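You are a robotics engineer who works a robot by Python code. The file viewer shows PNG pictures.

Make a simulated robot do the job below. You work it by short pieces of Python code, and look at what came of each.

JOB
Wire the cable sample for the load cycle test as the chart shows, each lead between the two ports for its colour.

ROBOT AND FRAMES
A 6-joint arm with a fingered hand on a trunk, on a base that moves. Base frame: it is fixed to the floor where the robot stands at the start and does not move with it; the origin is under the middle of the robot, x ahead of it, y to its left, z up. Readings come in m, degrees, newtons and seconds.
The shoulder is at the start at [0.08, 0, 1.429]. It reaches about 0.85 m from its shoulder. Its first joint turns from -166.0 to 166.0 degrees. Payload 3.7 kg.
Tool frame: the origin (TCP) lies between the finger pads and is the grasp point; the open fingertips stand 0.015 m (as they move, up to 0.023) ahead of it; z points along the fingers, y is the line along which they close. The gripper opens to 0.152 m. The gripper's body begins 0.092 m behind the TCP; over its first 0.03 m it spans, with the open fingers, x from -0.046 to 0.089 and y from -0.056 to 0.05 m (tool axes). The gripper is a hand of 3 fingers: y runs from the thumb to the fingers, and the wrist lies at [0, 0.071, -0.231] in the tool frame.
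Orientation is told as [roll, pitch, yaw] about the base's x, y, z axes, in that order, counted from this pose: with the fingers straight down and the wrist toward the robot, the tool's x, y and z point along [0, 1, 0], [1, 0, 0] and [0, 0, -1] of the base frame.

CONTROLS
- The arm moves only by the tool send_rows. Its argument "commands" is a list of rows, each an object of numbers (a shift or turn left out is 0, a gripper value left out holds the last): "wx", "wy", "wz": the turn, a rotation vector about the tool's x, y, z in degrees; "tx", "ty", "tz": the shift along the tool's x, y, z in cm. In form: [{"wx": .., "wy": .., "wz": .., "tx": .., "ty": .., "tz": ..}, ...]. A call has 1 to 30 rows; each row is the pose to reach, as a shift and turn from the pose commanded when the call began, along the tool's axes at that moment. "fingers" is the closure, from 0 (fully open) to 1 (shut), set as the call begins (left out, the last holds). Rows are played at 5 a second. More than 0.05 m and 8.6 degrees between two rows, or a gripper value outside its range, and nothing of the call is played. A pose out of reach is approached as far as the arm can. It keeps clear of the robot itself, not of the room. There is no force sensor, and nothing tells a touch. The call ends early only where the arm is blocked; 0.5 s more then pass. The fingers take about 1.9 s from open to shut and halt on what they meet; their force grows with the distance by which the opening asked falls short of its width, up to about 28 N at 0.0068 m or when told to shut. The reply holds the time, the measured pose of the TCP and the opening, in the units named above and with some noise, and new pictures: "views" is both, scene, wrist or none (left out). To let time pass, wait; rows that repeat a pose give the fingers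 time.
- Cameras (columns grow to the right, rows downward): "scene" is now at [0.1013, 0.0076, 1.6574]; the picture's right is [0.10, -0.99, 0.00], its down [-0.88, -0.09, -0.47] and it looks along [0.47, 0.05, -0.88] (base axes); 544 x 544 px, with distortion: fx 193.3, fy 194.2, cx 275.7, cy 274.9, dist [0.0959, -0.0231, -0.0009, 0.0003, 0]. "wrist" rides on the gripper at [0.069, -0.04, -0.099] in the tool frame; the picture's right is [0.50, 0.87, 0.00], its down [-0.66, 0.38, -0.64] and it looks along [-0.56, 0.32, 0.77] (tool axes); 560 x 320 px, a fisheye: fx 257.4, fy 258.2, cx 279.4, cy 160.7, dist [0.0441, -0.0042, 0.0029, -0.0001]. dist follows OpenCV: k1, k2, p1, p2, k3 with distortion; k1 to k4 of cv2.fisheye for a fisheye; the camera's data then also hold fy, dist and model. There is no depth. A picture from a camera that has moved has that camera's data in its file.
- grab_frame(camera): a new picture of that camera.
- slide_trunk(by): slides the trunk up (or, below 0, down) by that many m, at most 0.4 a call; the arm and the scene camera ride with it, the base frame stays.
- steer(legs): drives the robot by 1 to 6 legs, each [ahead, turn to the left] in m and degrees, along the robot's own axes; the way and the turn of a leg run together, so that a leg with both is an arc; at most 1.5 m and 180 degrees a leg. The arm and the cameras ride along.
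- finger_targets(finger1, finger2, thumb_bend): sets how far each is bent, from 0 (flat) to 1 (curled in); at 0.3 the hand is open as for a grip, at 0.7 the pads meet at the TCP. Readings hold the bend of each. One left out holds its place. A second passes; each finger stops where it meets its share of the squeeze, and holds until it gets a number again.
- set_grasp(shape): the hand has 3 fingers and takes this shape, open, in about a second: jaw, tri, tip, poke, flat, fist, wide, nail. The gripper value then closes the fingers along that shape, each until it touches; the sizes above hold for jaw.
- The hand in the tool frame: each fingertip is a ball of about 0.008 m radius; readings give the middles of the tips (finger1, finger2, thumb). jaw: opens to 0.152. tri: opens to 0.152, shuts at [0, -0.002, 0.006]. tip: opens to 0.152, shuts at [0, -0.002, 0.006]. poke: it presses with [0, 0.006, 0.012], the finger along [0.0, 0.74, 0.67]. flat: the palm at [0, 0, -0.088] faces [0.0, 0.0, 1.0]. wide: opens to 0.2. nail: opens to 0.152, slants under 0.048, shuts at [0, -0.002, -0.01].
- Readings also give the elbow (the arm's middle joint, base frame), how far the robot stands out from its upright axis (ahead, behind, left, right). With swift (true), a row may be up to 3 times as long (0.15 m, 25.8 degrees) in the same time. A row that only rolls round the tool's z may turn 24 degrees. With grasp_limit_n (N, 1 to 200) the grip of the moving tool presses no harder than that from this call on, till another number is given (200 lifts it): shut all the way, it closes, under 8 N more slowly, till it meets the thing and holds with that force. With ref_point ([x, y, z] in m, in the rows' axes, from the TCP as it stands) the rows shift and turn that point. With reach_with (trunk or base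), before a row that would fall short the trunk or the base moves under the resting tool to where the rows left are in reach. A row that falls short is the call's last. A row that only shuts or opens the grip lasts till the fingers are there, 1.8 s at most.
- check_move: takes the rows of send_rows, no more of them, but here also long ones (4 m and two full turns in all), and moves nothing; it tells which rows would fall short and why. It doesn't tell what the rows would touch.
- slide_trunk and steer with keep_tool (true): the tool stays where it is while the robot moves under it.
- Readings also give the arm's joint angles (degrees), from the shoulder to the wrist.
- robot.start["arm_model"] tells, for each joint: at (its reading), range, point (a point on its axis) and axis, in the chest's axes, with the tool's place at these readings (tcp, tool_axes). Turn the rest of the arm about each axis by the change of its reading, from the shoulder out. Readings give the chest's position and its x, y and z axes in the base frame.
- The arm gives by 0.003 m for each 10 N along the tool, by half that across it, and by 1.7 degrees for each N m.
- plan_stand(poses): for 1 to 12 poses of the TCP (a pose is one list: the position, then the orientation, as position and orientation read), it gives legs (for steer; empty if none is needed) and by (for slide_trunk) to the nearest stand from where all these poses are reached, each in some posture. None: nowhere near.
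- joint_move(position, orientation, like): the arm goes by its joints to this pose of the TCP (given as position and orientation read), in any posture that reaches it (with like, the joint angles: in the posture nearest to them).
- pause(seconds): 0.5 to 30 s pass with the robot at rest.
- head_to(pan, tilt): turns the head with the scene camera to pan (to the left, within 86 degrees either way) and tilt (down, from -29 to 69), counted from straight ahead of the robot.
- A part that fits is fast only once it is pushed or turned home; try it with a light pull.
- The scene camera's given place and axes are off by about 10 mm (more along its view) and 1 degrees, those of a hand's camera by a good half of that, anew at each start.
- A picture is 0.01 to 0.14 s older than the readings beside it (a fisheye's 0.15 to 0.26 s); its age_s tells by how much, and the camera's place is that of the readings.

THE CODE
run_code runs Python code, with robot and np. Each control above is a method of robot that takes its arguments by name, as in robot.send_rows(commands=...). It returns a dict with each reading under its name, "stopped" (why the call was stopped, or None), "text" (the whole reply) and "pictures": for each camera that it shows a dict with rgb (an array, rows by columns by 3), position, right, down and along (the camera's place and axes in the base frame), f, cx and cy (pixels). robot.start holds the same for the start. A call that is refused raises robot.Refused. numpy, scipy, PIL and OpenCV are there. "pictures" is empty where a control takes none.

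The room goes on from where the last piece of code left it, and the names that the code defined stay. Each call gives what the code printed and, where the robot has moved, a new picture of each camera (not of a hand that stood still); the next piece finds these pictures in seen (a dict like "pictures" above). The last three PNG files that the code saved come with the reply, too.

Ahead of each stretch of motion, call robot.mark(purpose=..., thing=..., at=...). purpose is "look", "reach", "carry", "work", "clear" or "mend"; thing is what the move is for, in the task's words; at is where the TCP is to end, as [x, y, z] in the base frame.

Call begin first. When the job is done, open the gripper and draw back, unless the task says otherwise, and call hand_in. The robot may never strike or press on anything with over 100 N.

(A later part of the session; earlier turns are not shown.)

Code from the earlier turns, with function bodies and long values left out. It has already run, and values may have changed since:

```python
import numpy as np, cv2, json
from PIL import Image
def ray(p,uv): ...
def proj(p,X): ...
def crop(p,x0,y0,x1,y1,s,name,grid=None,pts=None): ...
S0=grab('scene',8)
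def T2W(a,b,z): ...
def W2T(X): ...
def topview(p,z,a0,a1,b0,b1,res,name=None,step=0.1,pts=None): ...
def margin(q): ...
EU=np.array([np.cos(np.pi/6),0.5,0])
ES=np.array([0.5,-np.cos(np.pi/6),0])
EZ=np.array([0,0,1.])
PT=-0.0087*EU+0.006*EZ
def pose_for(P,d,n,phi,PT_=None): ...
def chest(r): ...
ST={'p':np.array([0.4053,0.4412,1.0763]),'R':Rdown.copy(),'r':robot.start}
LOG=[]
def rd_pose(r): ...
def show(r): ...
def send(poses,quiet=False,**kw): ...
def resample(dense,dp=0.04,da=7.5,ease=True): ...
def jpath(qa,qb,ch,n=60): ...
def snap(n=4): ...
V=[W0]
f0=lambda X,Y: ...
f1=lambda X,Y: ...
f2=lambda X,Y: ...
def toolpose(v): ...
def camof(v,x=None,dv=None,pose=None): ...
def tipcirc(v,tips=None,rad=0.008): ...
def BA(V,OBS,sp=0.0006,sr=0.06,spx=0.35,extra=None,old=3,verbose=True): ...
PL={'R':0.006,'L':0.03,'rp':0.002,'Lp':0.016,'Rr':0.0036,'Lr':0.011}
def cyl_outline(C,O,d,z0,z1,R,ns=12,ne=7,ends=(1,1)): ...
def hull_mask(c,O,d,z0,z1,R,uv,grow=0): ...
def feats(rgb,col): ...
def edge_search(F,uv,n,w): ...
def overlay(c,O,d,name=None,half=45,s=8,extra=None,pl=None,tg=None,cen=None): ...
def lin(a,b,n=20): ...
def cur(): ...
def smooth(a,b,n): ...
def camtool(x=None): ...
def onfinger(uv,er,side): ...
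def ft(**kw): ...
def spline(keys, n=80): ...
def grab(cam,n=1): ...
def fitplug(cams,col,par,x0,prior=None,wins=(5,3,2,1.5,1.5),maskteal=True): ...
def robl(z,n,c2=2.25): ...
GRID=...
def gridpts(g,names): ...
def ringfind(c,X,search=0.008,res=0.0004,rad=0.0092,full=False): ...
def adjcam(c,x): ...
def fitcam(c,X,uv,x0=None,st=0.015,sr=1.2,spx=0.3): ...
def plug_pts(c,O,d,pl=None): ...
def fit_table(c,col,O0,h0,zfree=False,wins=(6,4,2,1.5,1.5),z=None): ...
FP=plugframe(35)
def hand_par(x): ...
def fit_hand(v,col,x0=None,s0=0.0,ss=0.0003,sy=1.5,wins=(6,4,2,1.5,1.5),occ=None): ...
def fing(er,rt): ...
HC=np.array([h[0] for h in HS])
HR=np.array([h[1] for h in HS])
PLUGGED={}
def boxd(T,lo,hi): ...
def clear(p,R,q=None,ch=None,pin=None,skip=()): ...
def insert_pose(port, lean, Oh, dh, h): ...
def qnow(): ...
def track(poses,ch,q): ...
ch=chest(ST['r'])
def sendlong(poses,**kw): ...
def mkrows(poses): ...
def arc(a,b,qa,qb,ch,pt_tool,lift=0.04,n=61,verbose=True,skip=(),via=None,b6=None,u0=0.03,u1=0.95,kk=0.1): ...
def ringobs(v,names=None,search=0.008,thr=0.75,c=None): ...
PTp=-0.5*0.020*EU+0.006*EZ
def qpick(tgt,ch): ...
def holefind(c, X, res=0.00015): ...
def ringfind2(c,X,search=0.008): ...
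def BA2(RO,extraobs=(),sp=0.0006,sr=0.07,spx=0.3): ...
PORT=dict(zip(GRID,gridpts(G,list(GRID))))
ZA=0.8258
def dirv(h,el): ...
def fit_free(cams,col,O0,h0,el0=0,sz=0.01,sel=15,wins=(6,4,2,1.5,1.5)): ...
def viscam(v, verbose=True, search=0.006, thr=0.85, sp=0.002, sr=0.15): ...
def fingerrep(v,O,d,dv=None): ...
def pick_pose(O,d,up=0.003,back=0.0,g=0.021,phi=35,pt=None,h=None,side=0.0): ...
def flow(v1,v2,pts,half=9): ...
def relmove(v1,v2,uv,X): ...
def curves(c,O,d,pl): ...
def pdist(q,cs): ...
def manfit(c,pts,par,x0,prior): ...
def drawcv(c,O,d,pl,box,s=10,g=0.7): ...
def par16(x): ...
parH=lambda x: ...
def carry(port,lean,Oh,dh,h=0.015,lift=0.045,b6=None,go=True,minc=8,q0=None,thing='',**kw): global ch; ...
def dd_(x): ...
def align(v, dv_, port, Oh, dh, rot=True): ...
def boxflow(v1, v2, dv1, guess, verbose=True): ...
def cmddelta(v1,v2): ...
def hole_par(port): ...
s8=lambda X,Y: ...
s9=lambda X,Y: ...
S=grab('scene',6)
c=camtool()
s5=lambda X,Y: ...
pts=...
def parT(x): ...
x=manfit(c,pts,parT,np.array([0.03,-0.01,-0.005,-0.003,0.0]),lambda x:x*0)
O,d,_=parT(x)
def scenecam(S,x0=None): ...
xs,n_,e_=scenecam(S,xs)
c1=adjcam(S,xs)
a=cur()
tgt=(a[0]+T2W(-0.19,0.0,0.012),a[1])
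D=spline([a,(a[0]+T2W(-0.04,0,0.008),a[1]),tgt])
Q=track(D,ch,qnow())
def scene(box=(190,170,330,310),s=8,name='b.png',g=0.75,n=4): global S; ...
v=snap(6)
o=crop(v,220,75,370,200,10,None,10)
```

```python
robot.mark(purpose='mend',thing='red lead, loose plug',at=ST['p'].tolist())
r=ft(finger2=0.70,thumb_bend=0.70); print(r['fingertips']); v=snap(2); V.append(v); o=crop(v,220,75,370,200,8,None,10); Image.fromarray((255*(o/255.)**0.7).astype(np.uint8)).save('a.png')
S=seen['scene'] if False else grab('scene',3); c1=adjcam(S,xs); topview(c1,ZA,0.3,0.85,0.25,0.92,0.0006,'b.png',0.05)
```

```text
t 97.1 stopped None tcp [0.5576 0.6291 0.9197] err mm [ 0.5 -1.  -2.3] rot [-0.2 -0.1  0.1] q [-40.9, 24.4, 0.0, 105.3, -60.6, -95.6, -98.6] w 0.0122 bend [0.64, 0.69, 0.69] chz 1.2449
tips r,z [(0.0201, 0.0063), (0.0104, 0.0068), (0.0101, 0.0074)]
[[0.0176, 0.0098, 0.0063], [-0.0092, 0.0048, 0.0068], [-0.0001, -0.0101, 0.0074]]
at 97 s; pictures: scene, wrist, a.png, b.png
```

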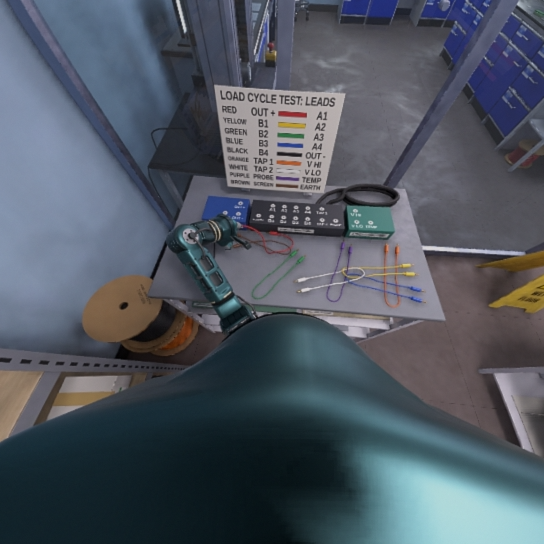

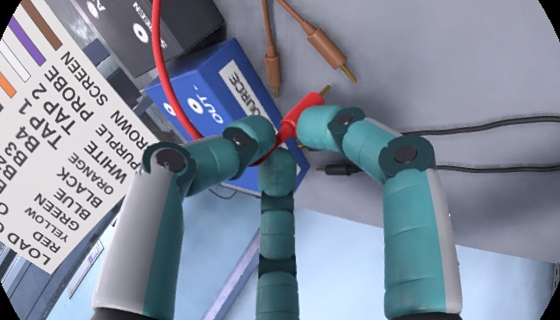

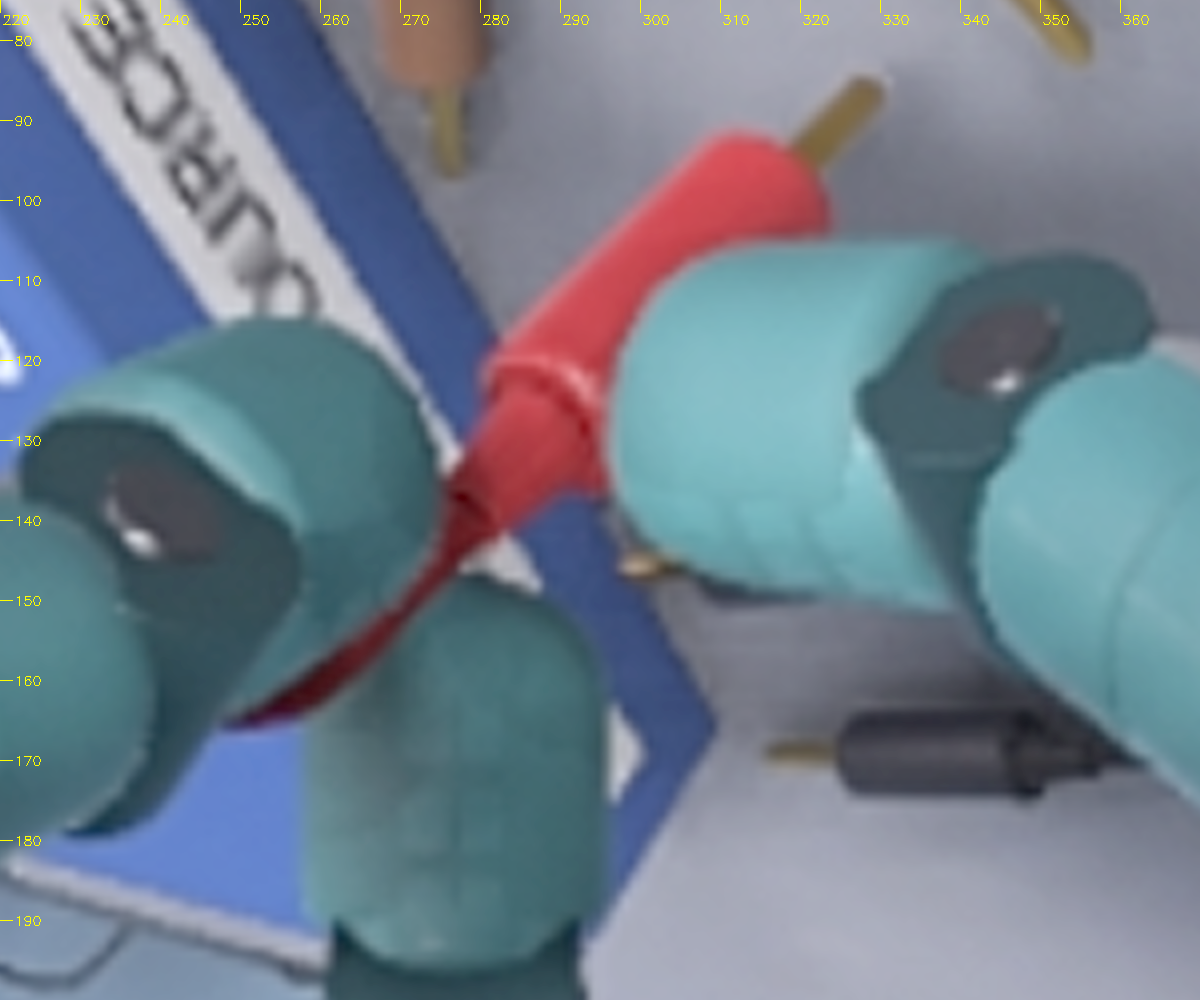

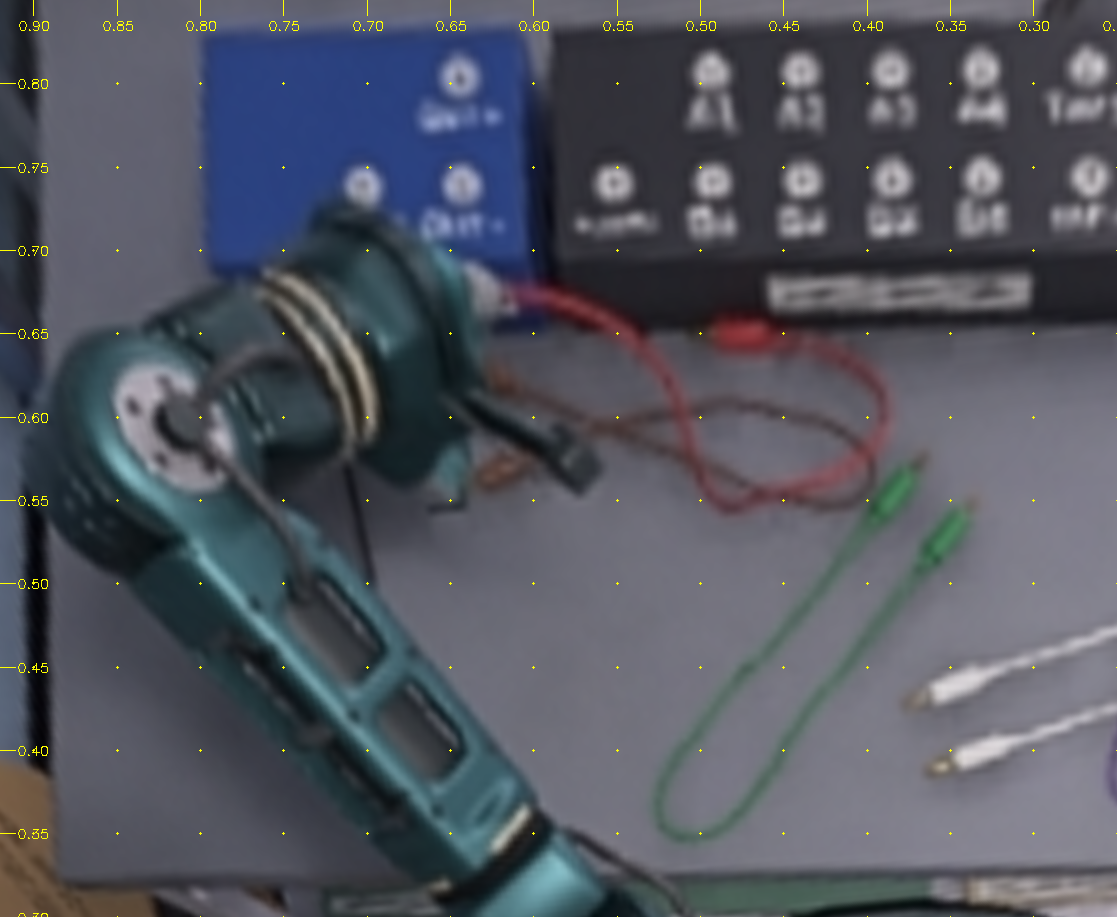

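```python
S=grab('scene',6); Image.fromarray(cv2.resize(S['rgb'],None,fx=2,fy=2,interpolation=cv2.INTER_CUBIC)).save('a.png')
Sc=adjcam(S,xs)
topview(Sc,ZA,0.30,0.85,-0.2,0.95,0.001,'b.png',0.05)
v=snap(); crop(v,0,0,560,320,2.2,'c.png');
```

```text
at 97 s; pictures: a.png, b.png, c.png
```

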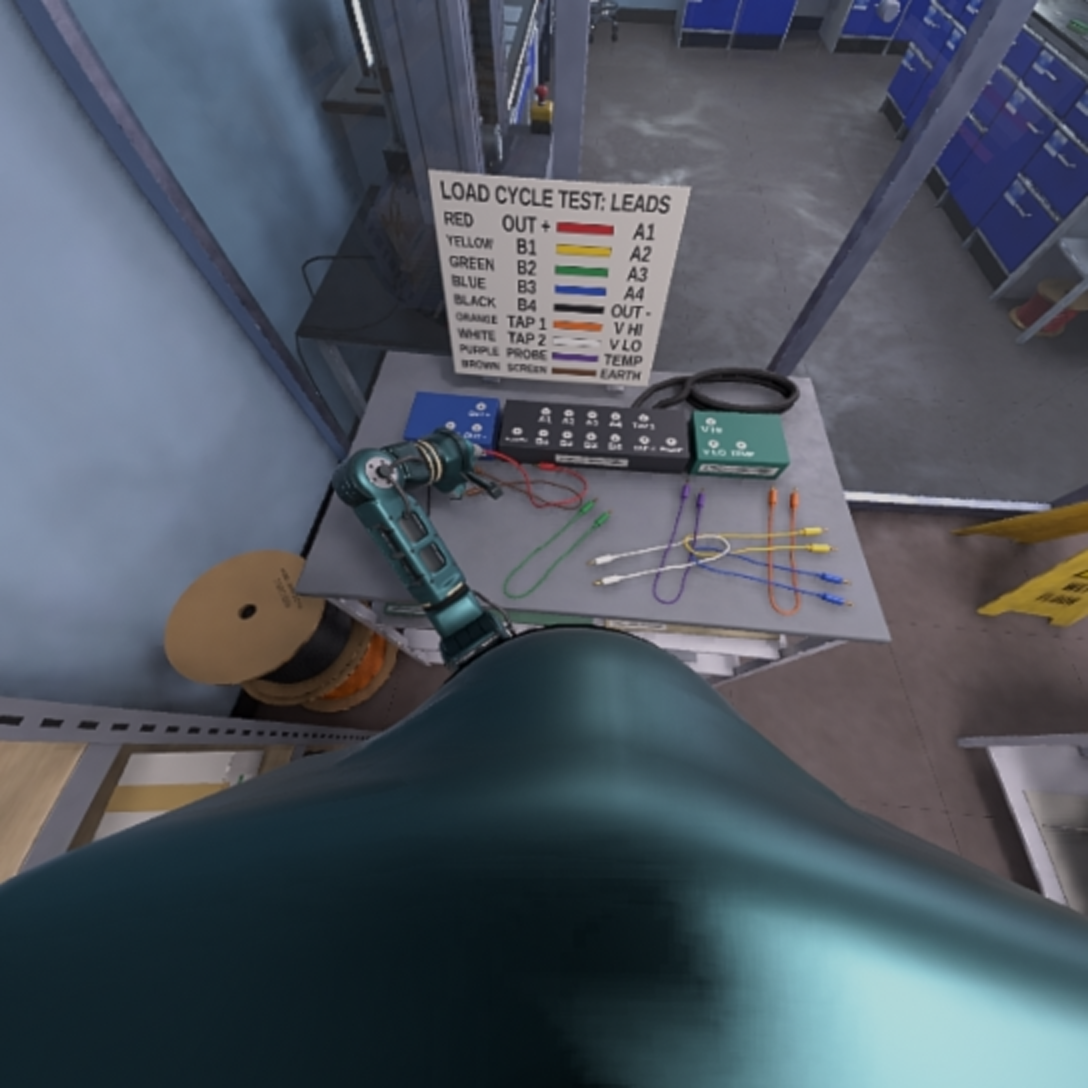

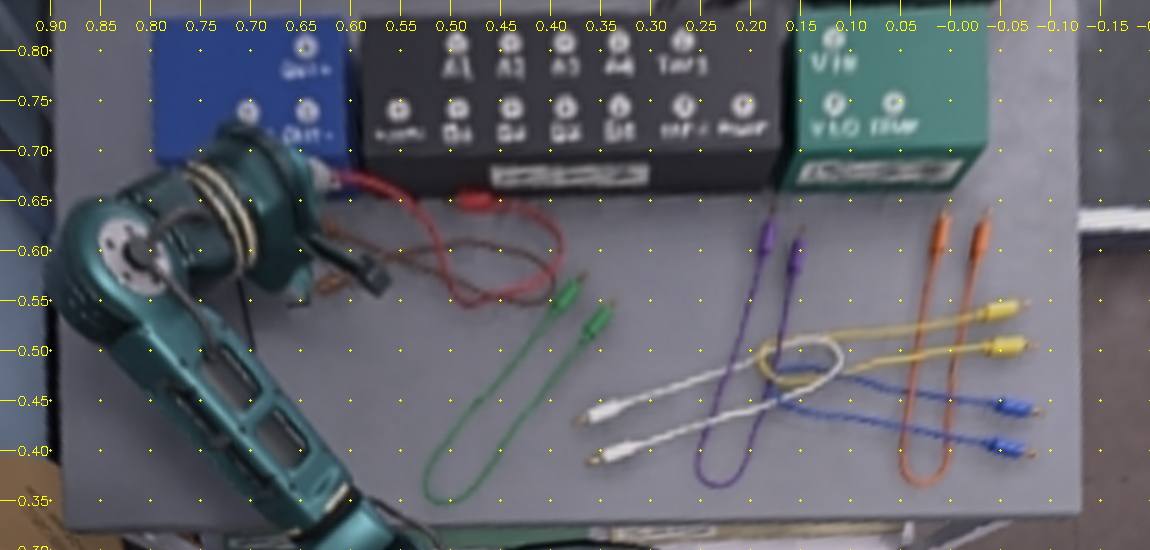

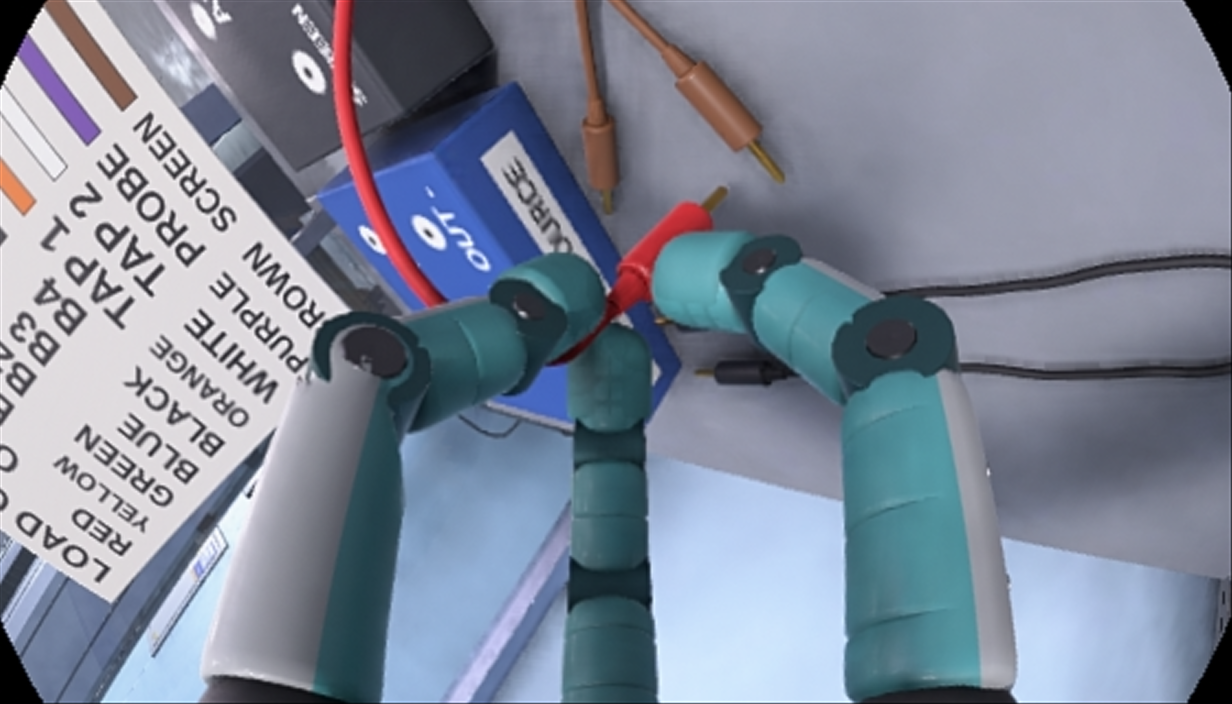

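```python
for i,v in enumerate(V):
    r=v['r']; p,R=rd_pose(r); t=np.array(r['fingertips']); print(i,r['time'],W2T(p).round(4),'toolz',W2T(R[:,2]).round(2),r['shape'],r['bend'],'r',np.hypot(t[:,0],t[:,1]).round(4),'tipz',(p+t@R.T)[:,2].round(4))
print(len(LOG))
for r in LOG:
    p,R=rd_pose(r); t=np.array(r['fingertips']); print(r['time'],W2T(p).round(4),r['shape'],r['bend'],'r',np.hypot(t[:,0],t[:,1]).round(4),'z',t[:,2],'tipz',(p+t@R.T)[:,2].round(4),r['stopped'])
print(HC.round(3),HR)
```

```text
9 1.0427]
3 34.8 [0.5314 0.5014 1.0801] toolz [ 0.74 -0.35 -0.58] jaw [0.3, 0.3, 0.3] r [0.0834 0.0844 0.085 ] tipz [1.1446 1.0422 1.0419]
4 36.6 [0.5308 0.5019 0.9805] toolz [ 0.74 -0.35 -0.58] jaw [0.3, 0.3, 0.3] r [0.0834 0.0844 0.085 ] tipz [1.045  0.9426 0.9423]
5 38.2 [0.5311 0.5019 0.8955] toolz [ 0.74 -0.35 -0.58] jaw [0.3, 0.3, 0.3] r [0.0834 0.0844 0.085 ] tipz [0.96   0.8576 0.8573]
6 40.4 [0.557  0.4795 0.8674] toolz [ 0.76 -0.37 -0.53] jaw [0.63, 0.63, 0.6] r [0.0218 0.0214 0.0252] tipz [0.8825 0.8549 0.8537]
7 41.5 [0.557  0.4796 0.8675] toolz [ 0.76 -0.37 -0.53] fingers [0.68, 0.63, 0.63] r [0.0126 0.0212 0.0219] tipz [0.875  0.8557 0.855 ]
8 43.2 [0.5616 0.478  0.8467] toolz [ 0.77 -0.36 -0.53] fingers [0.68, 0.63, 0.63] r [0.0126 0.0212 0.0206] tipz [0.8543 0.8348 0.835 ]
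9 47.3 [0.5627 0.5129 0.8446] toolz [ 0.75 -0.33 -0.57] fingers [0.68, 0.64, 0.64] r [0.0126 0.0202 0.0193] tipz [0.8516 0.8328 0.834 ]
10 48.5 [0.5622 0.5119 0.8429] toolz [ 0.75 -0.33 -0.57] fingers [0.68, 0.65, 0.64] r [0.0126 0.0189 0.0205] tipz [0.8498 0.831  0.8317]
11 49.9 [0.5626 0.5117 0.841 ] toolz [ 0.75 -0.33 -0.57] fingers [0.68, 0.67, 0.68] r [0.0126 0.0125 0.0116] tipz [0.8479 0.8311 0.8331]
12 51.3 [0.5618 0.5135 0.8705] toolz [ 0.75 -0.33 -0.57] fingers [0.68, 0.67, 0.68] r [0.0126 0.0125 0.0116] tipz [0.8775 0.8606 0.8626]
13 57.6 [0.7399 0.6252 0.9339] toolz [ 0.52  0.14 -0.84] fingers [0.68, 0.68, 0.68] r [0.0126 0.013  0.0116] tipz [0.9221 0.9324 0.9323]
14 62.5 [0.7227 0.5359 0.9307] toolz [ 0.69  0.44 -0.57] jaw [0.64, 0.64, 0.64] r [0.0201 0.019  0.0202] tipz [0.9436 0.9199 0.9186]
15 64.1 [0.7465 0.5464 0.8953] toolz [ 0.64  0.52 -0.57] jaw [0.64, 0.64, 0.64] r [0.0201 0.019  0.0202] tipz [0.9083 0.8844 0.8832]
16 65.1 [0.7486 0.5445 0.895 ] toolz [ 0.64  0.52 -0.57] jaw [0.64, 0.64, 0.63] r [0.0201 0.019  0.0191] tipz [0.908  0.8841 0.8843]
17 66.3 [0.748  0.5456 0.8948] toolz [ 0.64  0.52 -0.57] fingers [0.64, 0.66, 0.7] r [0.0201 0.0171 0.0107] tipz [0.9078 0.8836 0.8856]
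18 67.8 [0.7479 0.5465 0.9119] toolz [ 0.64  0.52 -0.57] fingers [0.64, 0.65, 0.7] r [0.0201 0.0161 0.0115] tipz [0.9248 0.9016 0.902 ]
19 73.6 [0.7393 0.6252 0.9248] toolz [ 0.59 -0.12 -0.8 ] fingers [0.64, 0.69, 0.7] r [0.0201 0.0102 0.0129] tipz [0.9084 0.9223 0.9238]
20 84.1 [0.7367 0.6276 0.9112] toolz [ 0.63 -0.11 -0.77] fingers [0.64, 0.7, 0.7] r [0.0201 0.0102 0.0142] tipz [0.8942 0.9091 0.9111]
21 84.8 [0.7372 0.6275 0.9088] toolz [ 0.63 -0.11 -0.77] fingers [0.64, 0.7, 0.7] r [0.0201 0.0102 0.0142] tipz [0.8918 0.9068 0.9087]
22 85.7 [0.7363 0.6285 0.9048] toolz [ 0.63 -0.11 -0.77] fingers [0.64, 0.7, 0.7] r [0.0201 0.0106 0.014 ] tipz [0.8878 0.9031 0.9042]
23 86.4 [0.7355 0.6283 0.9004] toolz [ 0.63 -0.11 -0.77] fingers [0.64, 0.7, 0.7] r [0.0201 0.0101 0.0148] tipz [0.8834 0.8985 0.9007]
24 88.4 [0.7356 0.626  0.9029] toolz [ 0.63 -0.11 -0.77] fingers [0.64, 0.62, 0.62] r [0.0201 0.023  0.0255] tipz [0.886  0.9013 0.9098]
25 90.5 [0.7452 0.6276 0.908 ] toolz [ 0.57  0.04 -0.82] fingers [0.64, 0.62, 0.62] r [0.0201 0.0241 0.0236] tipz [0.8913 0.9099 0.9095]
26 92.7 [0.7473 0.6293 0.9095] toolz [ 0.57  0.04 -0.82] fingers [0.64, 0.68, 0.68] r [0.0201 0.0116 0.0093] tipz [0.8928 0.9078 0.9082]
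27 96.2 [0.5577 0.629  0.9196] toolz [ 0.57  0.04 -0.82] fingers [0.64, 0.68, 0.68] r [0.0201 0.0127 0.0114] tipz [0.9029 0.9184 0.918 ]
28 97.1 [0.5576 0.6291 0.9197] toolz [ 0.57  0.04 -0.82] fingers [0.64, 0.69, 0.69] r [0.0201 0.0104 0.0101] tipz [0.903  0.9172 0.9166]
28
2.5 [0.3729 0.5577 1.0469] jaw [0.3, 0.3, 0.3] r [0.0834 0.0844 0.085 ] z [0.0064 0.0058 0.006 ] tipz [1.0742 1.0596 0.9914] None
4.7 [0.5316 0.5009 1.0804] jaw [0.3, 0.3, 0.3] r [0.0834 0.0844 0.085 ] z [0.0064 0.0058 0.006 ] tipz [1.1449 1.0419 1.0427] None
40.4 [0.557  0.4795 0.8674] jaw [0.63, 0.63, 0.6] r [0.0218 0.0214 0.0252] z [0.0064 0.006  0.0063] tipz [0.8825 0.8549 0.8537] None
41.5 [0.557  0.4796 0.8675] fingers [0.68, 0.63, 0.63] r [0.0126 0.0212 0.0219] z [0.0059 0.0062 0.0059] tipz [0.875  0.8557 0.855 ] None
43.2 [0.5616 0.478  0.8467] fingers [0.68, 0.63, 0.63] r [0.0126 0.0212 0.0206] z [0.0059 0.0062 0.0065] tipz [0.8543 0.8348 0.835 ] None
44.7 [0.5605 0.4776 0.8436] fingers [0.68, 0.64, 0.61] r [0.0126 0.0202 0.027 ] z [0.0059 0.0061 0.0066] tipz [0.8511 0.8318 0.8287] None
47.3 [0.5627 0.5129 0.8446] fingers [0.68, 0.64, 0.64] r [0.0126 0.0202 0.0193] z [0.0059 0.0061 0.0056] tipz [0.8516 0.8328 0.834 ] None
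48.5 [0.5622 0.5119 0.8429] fingers [0.68, 0.65, 0.64] r [0.0126 0.0189 0.0205] z [0.0059 0.0064 0.0057] tipz [0.8498 0.831  0.8317] None
49.9 [0.5626 0.5117 0.841 ] fingers [0.68, 0.67, 0.68] r [0.0126 0.0125 0.0116] z [0.0059 0.0072 0.0055] tipz [0.8479 0.8311 0.8331] None
51.3 [0.5618 0.5135 0.8705] fingers [0.68, 0.67, 0.68] r [0.0126 0.0125 0.0116] z [0.0059 0.0072 0.0055] tipz [0.8775 0.8606 0.8626] None
57.6 [0.7399 0.6252 0.9339] fingers [0.68, 0.68, 0.68] r [0.0126 0.013  0.0116] z [0.0059 0.006  0.0055] tipz [0.9221 0.9324 0.9323] None
62.5 [0.7227 0.5359 0.9307] jaw [0.64, 0.64, 0.64] r [0.0201 0.019  0.0202] z [0.0063 0.0061 0.0064] tipz [0.9436 0.9199 0.9186] None
64.1 [0.7465 0.5464 0.8953] jaw [0.64, 0.64, 0.64] r [0.0201 0.019  0.0202] z [0.0063 0.0061 0.0064] tipz [0.9083 0.8844 0.8832] None
65.1 [0.7486 0.5445 0.895 ] jaw [0.64, 0.64, 0.63] r [0.0201 0.019  0.0191] z [0.0063 0.0061 0.0048] tipz [0.908  0.8841 0.8843] None
66.3 [0.748  0.5456 0.8948] fingers [0.64, 0.66, 0.7] r [0.0201 0.0171 0.0107] z [0.0063 0.0057 0.0077] tipz [0.9078 0.8836 0.8856] None
67.8 [0.7479 0.5465 0.9119] fingers [0.64, 0.65, 0.7] r [0.0201 0.0161 0.0115] z [0.0063 0.0072 0.0089] tipz [0.9248 0.9016 0.902 ] None
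73.6 [0.7393 0.6252 0.9248] fingers [0.64, 0.69, 0.7] r [0.0201 0.0102 0.0129] z [0.0063 0.0049 0.009 ] tipz [0.9084 0.9223 0.9238] None
84.1 [0.7367 0.6276 0.9112] fingers [0.64, 0.7, 0.7] r [0.0201 0.0102 0.0142] z [0.0063 0.0049 0.009 ] tipz [0.8942 0.9091 0.9111] None
84.8 [0.7372 0.6275 0.9088] fingers [0.64, 0.7, 0.7] r [0.0201 0.0102 0.0142] z [0.0063 0.0049 0.009 ] tipz [0.8918 0.9068 0.9087] None
85.7 [0.7363 0.6285 0.9048] fingers [0.64, 0.7, 0.7] r [0.0201 0.0106 0.014 ] z [0.0063 0.0044 0.0097] tipz [0.8878 0.9031 0.9042] None
86.4 [0.7355 0.6283 0.9004] fingers [0.64, 0.7, 0.7] r [0.0201 0.0101 0.0148] z [0.0063 0.0046 0.009 ] tipz [0.8834 0.8985 0.9007] None
87.2 [0.7368 0.6284 0.9026] fingers [0.64, 0.7, 0.7] r [0.0201 0.0101 0.0129] z [0.0063 0.0046 0.0091] tipz [0.8857 0.9007 0.9016] None
88.4 [0.7356 0.626  0.9029] fingers [0.64, 0.62, 0.62] r [0.0201 0.023  0.0255] z [0.0063 0.0057 0.007 ] tipz [0.886  0.9013 0.9098] None
90.5 [0.7452 0.6276 0.908 ] fingers [0.64, 0.62, 0.62] r [0.0201 0.0241 0.0236] z [0.0063 0.006  0.0063] tipz [0.8913 0.9099 0.9095] None
91.3 [0.7474 0.6292 0.9097] fingers [0.64, 0.62, 0.62] r [0.0201 0.0241 0.0236] z [0.0063 0.006  0.0063] tipz [0.893  0.9115 0.9112] None
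92.7 [0.7473 0.6293 0.9095] fingers [0.64, 0.68, 0.68] r [0.0201 0.0116 0.0093] z [0.0063 0.0059 0.005 ] tipz [0.8928 0.9078 0.9082] None
96.2 [0.5577 0.629  0.9196] fingers [0.64, 0.68, 0.68] r [0.0201 0.0127 0.0114] z [0.0063 0.0061 0.0061] tipz [0.9029 0.9184 0.918 ] None
97.1 [0.5576 0.6291 0.9197] fingers [0.64, 0.69, 0.69] r [0.0201 0.0104 0.0101] z [0.0063 0.0068 0.0074] tipz [0.903  0.9172 0.9166] None
[[ 0.011  0.006  0.006]
 [ 0.019  0.011 -0.005]
 [ 0.026  0.015 -0.017]
 [ 0.044  0.026 -0.045]
 [ 0.04   0.023 -0.07 ]
 [ 0.035  0.02  -0.09 ]
 [-0.011  0.006  0.006]
 [-0.019  0.011 -0.005]
 [-0.026  0.015 -0.017]
 [-0.044  0.026 -0.045]
 [-0.04   0.023 -0.07 ]
 [-0.035  0.02  -0.09 ]
 [ 0.    -0.013  0.006]
 [ 0.    -0.022 -0.005]
 [ 0.    -0.03  -0.017]
 [ 0.    -0.051 -0.045]
 [ 0.    -0.046 -0.07 ]
 [ 0.    -0.04  -0.09 ]
 [ 0.     0.    -0.115]
 [ 0.074 -0.04  -0.104]
 [ 0.     0.02  -0.17 ]
 [ 0.     0.071 -0.231]] [0.009 0.009 0.01  0.012 0.012 0.012 0.009 0.009 0.01  0.012 0.012 0.012 0.009 0.009 0.01  0.012 0.012 0.012 0.052 0.022 0.048 0.06 ]
at 97 s; pictures: none, as the robot has not moved
```

```python
def sheet(items,box,s,name,cols=3):
    ims=[crop(v,*box,s,None) for v in items]
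    while len(ims)%cols: ims.append(ims[0]*0)
    Image.fromarray(np.vstack([np.hstack(ims[i:i+cols]) for i in range(0,len(ims),cols)])).save(name)
sheet([V[i] for i in (15,16,17,18,19,20)],(215,70,375,210),3.6,'a.png')
sheet([V[i] for i in (20,21,22,23,24,25)],(215,70,375,210),3.6,'b.png')
sheet([V[i] for i in (5,9,10,11)],(0,0,560,320),1.5,'c.png',2)
```

```text
at 97 s; pictures: a.png, b.png, c.png
```

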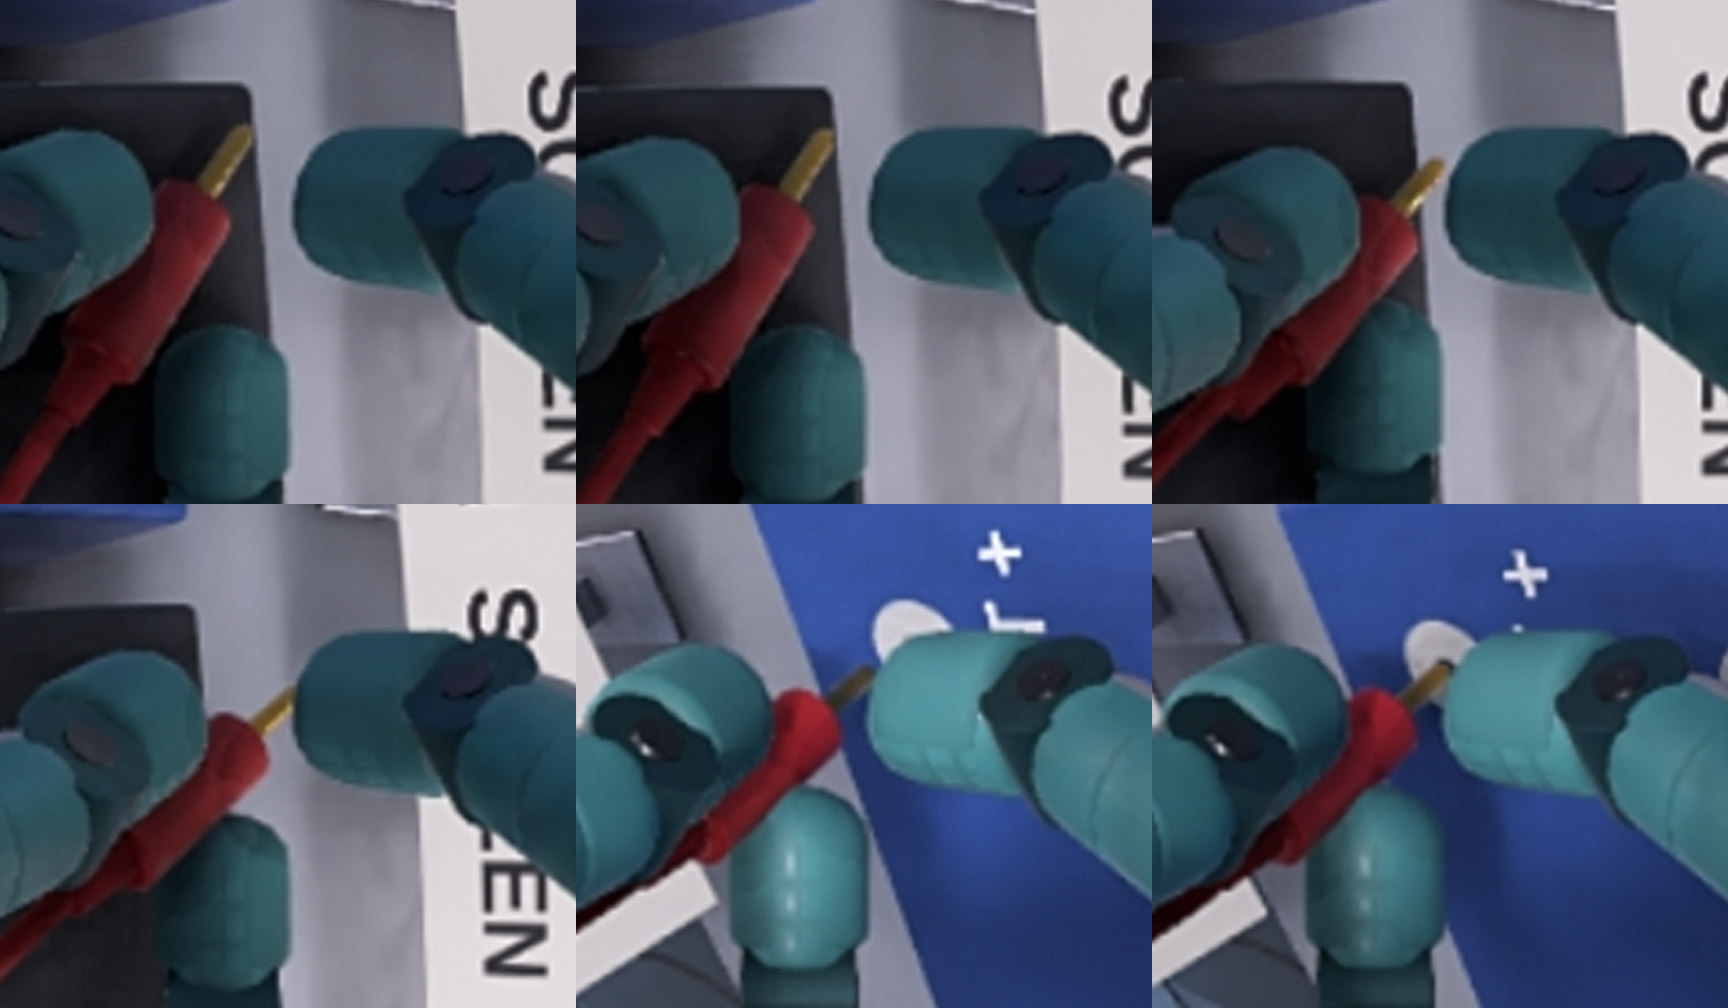

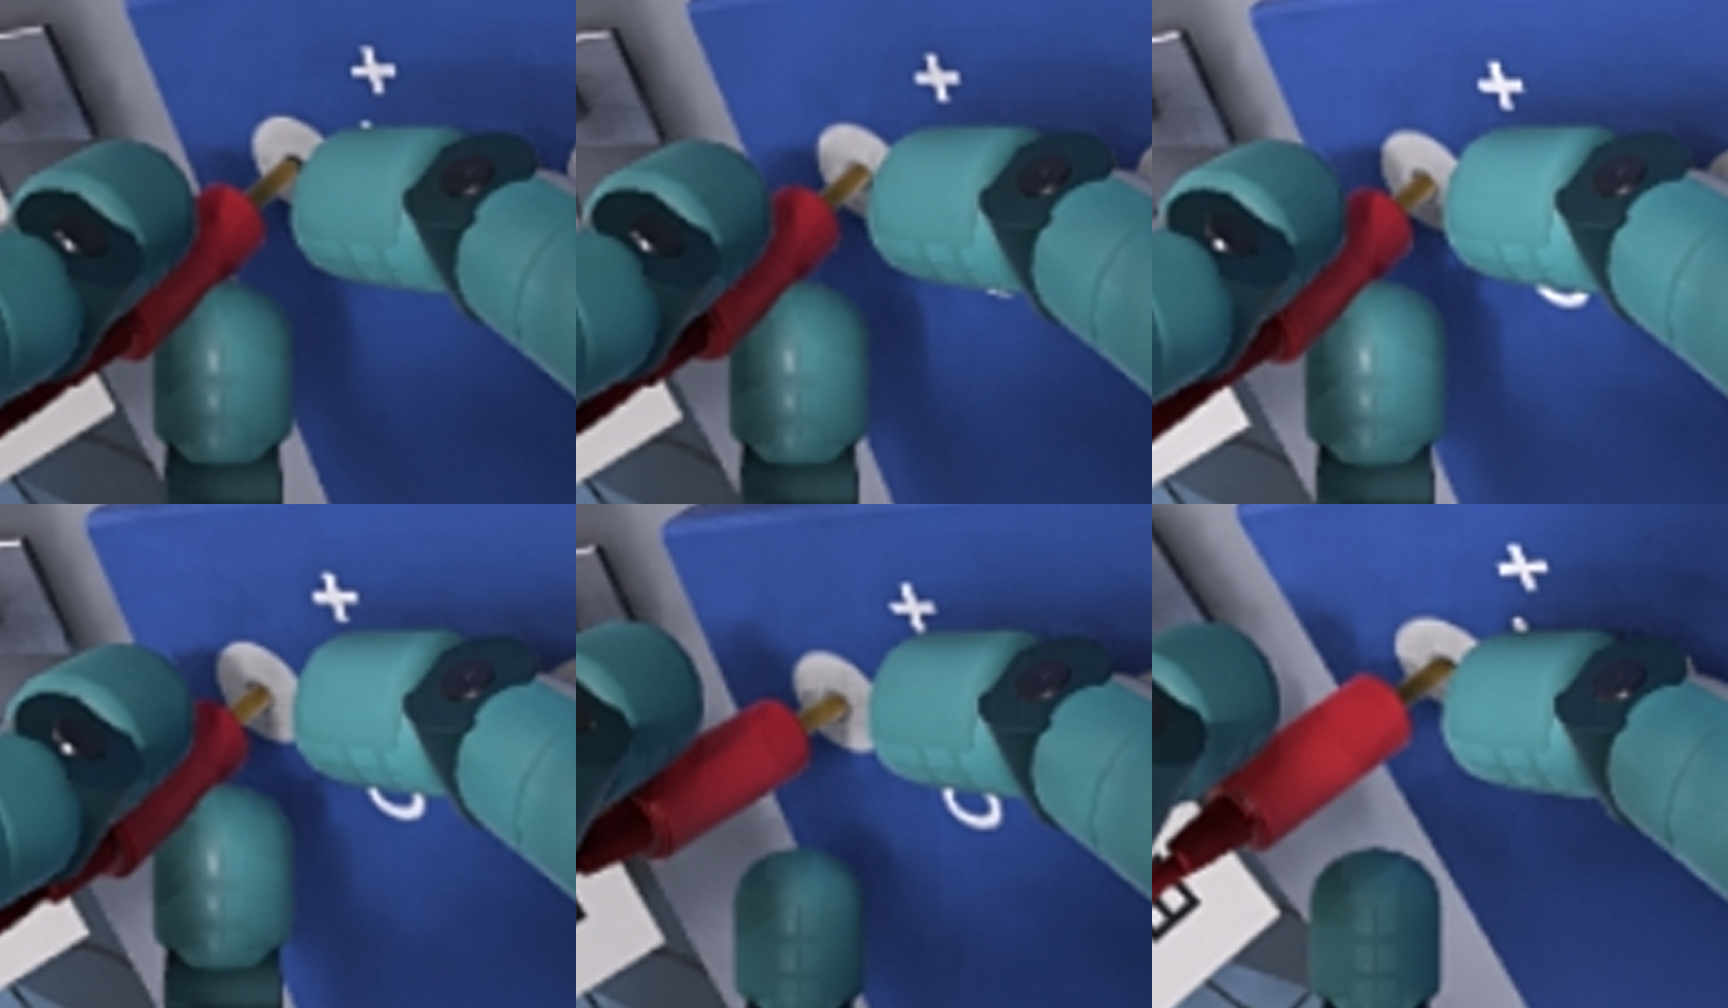

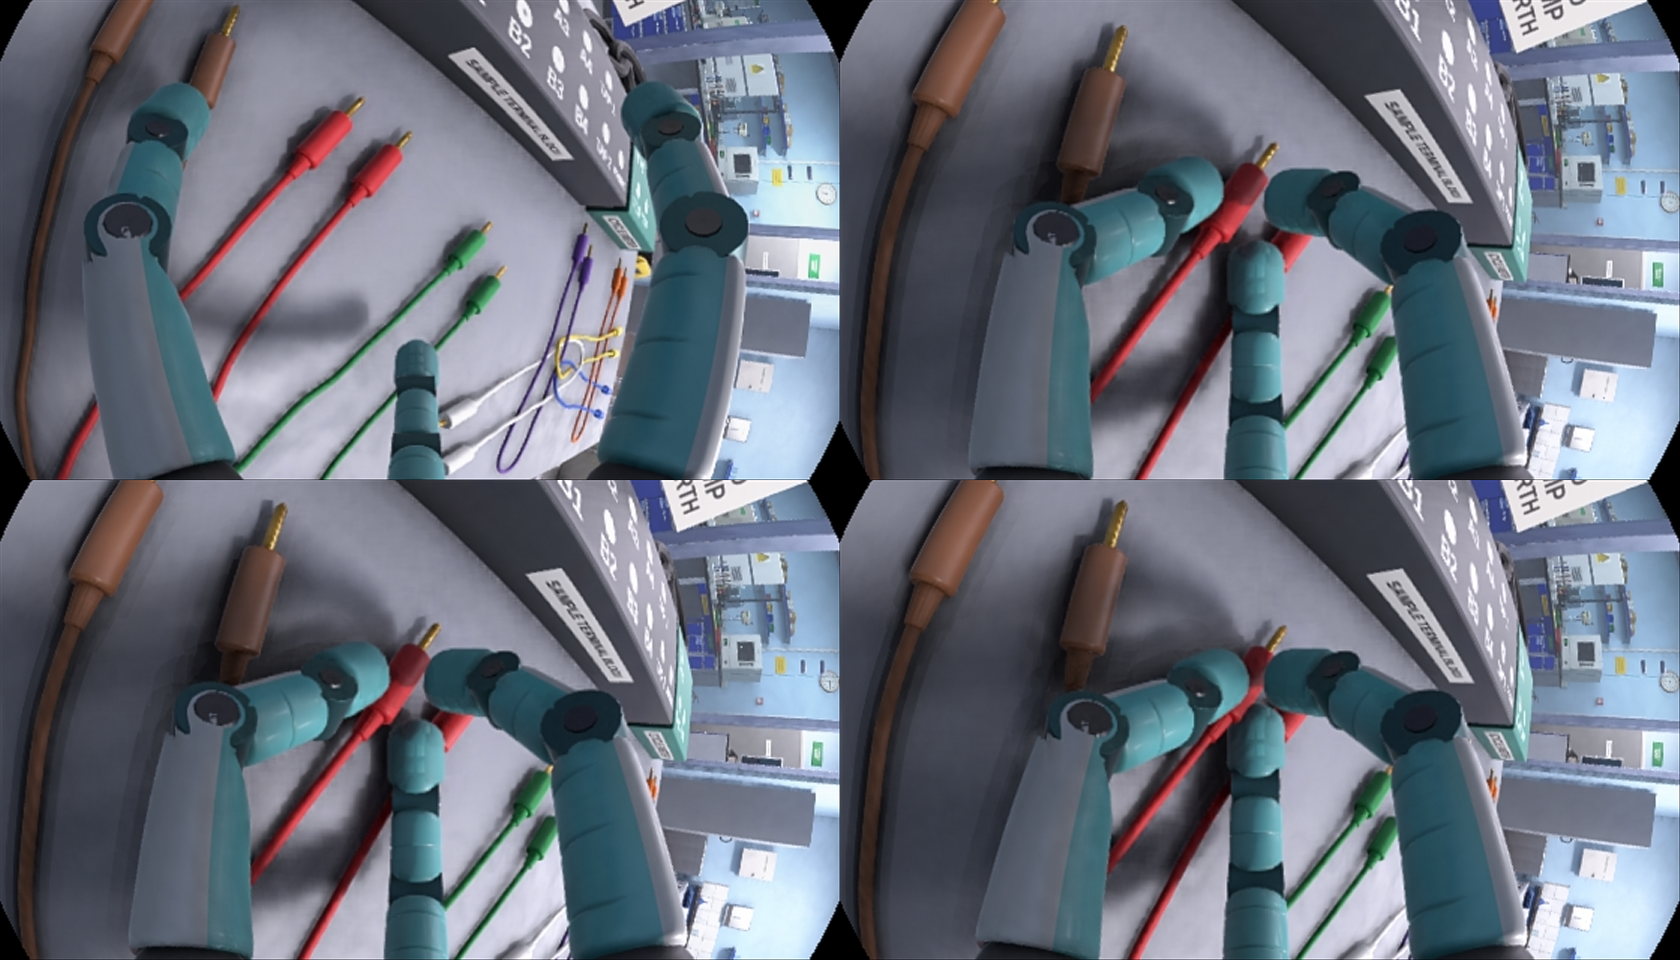

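```python
v=snap(8); crop(v,235,70,355,190,9,'a.png',10);
```

```text
at 97 s; pictures: a.png
```

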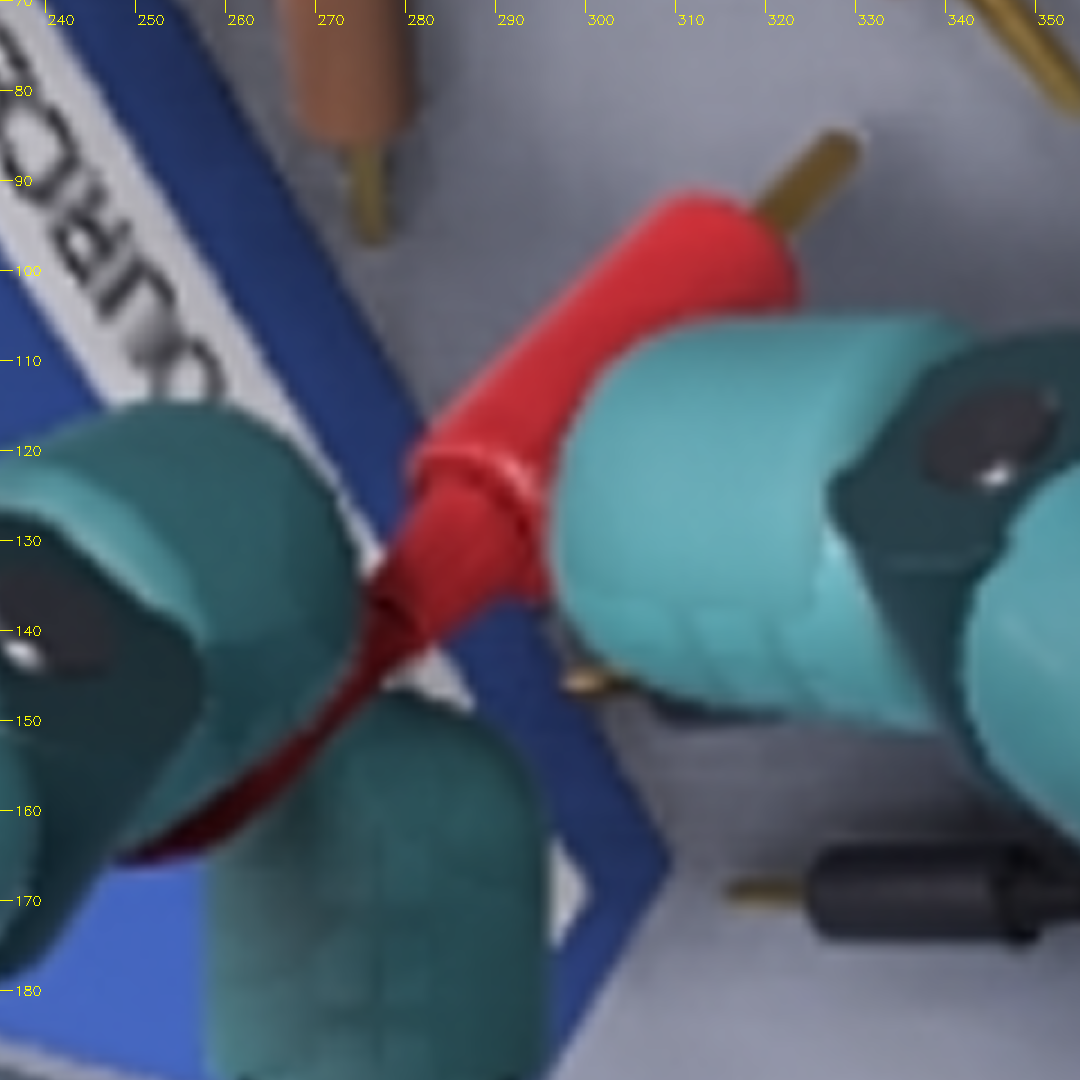

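```python
print(PL, FP, PT, PTp)
crop(v,215,70,365,200,7,'a.png',10,pts=tipcirc(v));
```

```text
{'R': 0.0062, 'L': 0.0283, 'rp': 0.002, 'Lp': 0.018, 'Rr': 0.0036, 'Lr': 0.01, 'Re': 0.0029} [[ 0.5     0.7094  0.4967]
 [-0.866   0.4096  0.2868]
 [ 0.     -0.5736  0.8192]] [-0.0075 -0.0043  0.006 ] [-0.0087 -0.005   0.006 ]
at 97 s; pictures: a.png
```

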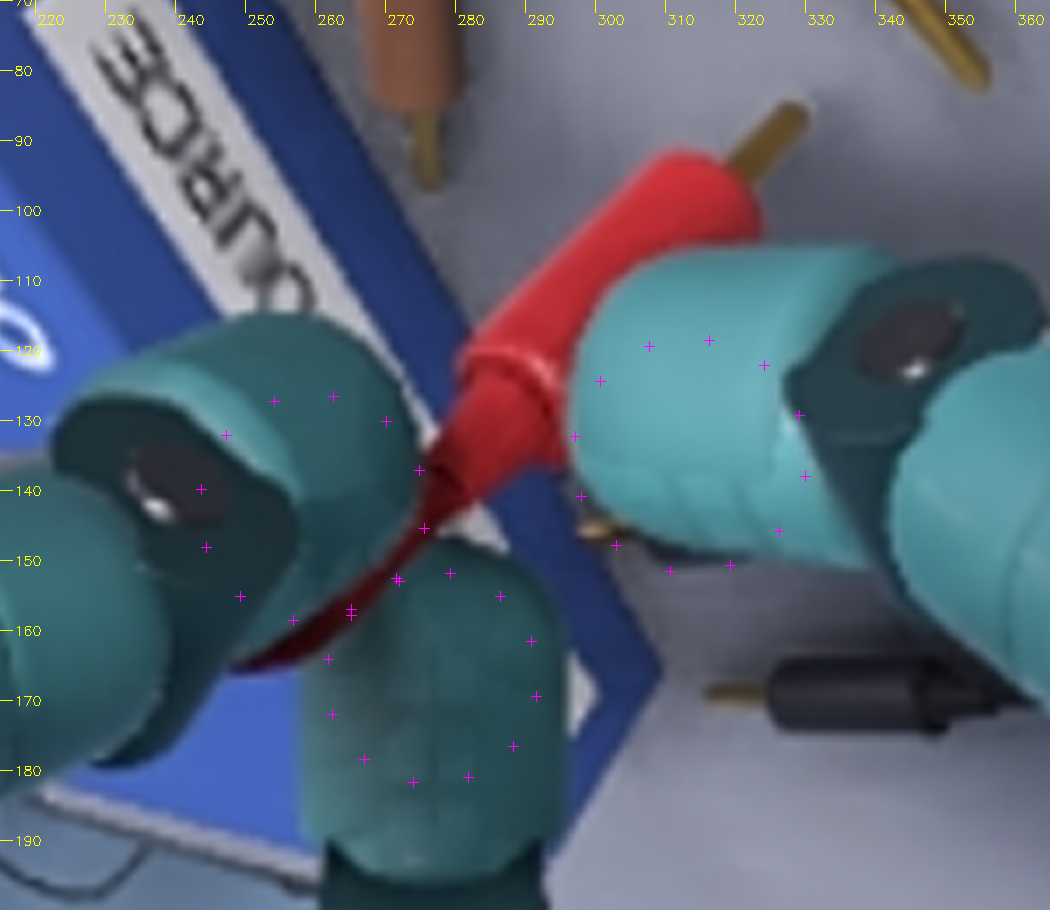

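```python
def P9(x,y,x0=235,y0=70,s=9.): return (x0+x/s,y0+y/s)
pts={'side':[P9(640,222),P9(560,303),P9(480,378),P9(440,415)],'front':[P9(670,198),P9(700,191),P9(735,199),P9(780,238),P9(797,280)],'back':[P9(412,460),P9(450,447),P9(500,455),P9(545,585)],'pin':[P9(760,203),P9(800,160),P9(797,228),P9(840,183)],'apex':[P9(852,137),P9(835,130),P9(860,155)],'rel':[P9(372,597),P9(400,602),P9(422,630)]}
c=camtool(); c['rgb']=v['rgb']
x=manfit(c,pts,hand_par,np.array([0,-0.012,0.022,0,0]),lambda x:np.array([x[0]/0.02,x[3]*1000/40,x[4]*1000/40]))
Oh,dh,_=hand_par(x); print('relief end (snd)',(FP.T@(Oh-0.0383*dh)*1000).round(1),'tip',(FP.T@(Oh+0.018*dh)*1000).round(1),'tips',(np.array(v['r']['fingertips'])@FP*1000).round(1))
Image.fromarray(drawcv(c,Oh,dh,PL,np.array([255,75,345,165]),11)).save('a.png')
print(W2T(ST['R']@dh))
```

```text
manfit [-2.  -9.  30.2  4.5 -5.9] sd [0.8 1.1 1.  0.7 0.4] rms 0.57
relief end (snd) [ -0.3 -10.2  14.5] tip [-6.1 -5.9 70.3] tips [[ 0.3 12.9 16.7]
 [-8.8 -8.5  2.4]
 [ 8.7 -8.5  3.1]]
[-0.089   0.091  -0.9919]
at 97 s; pictures: a.png
```

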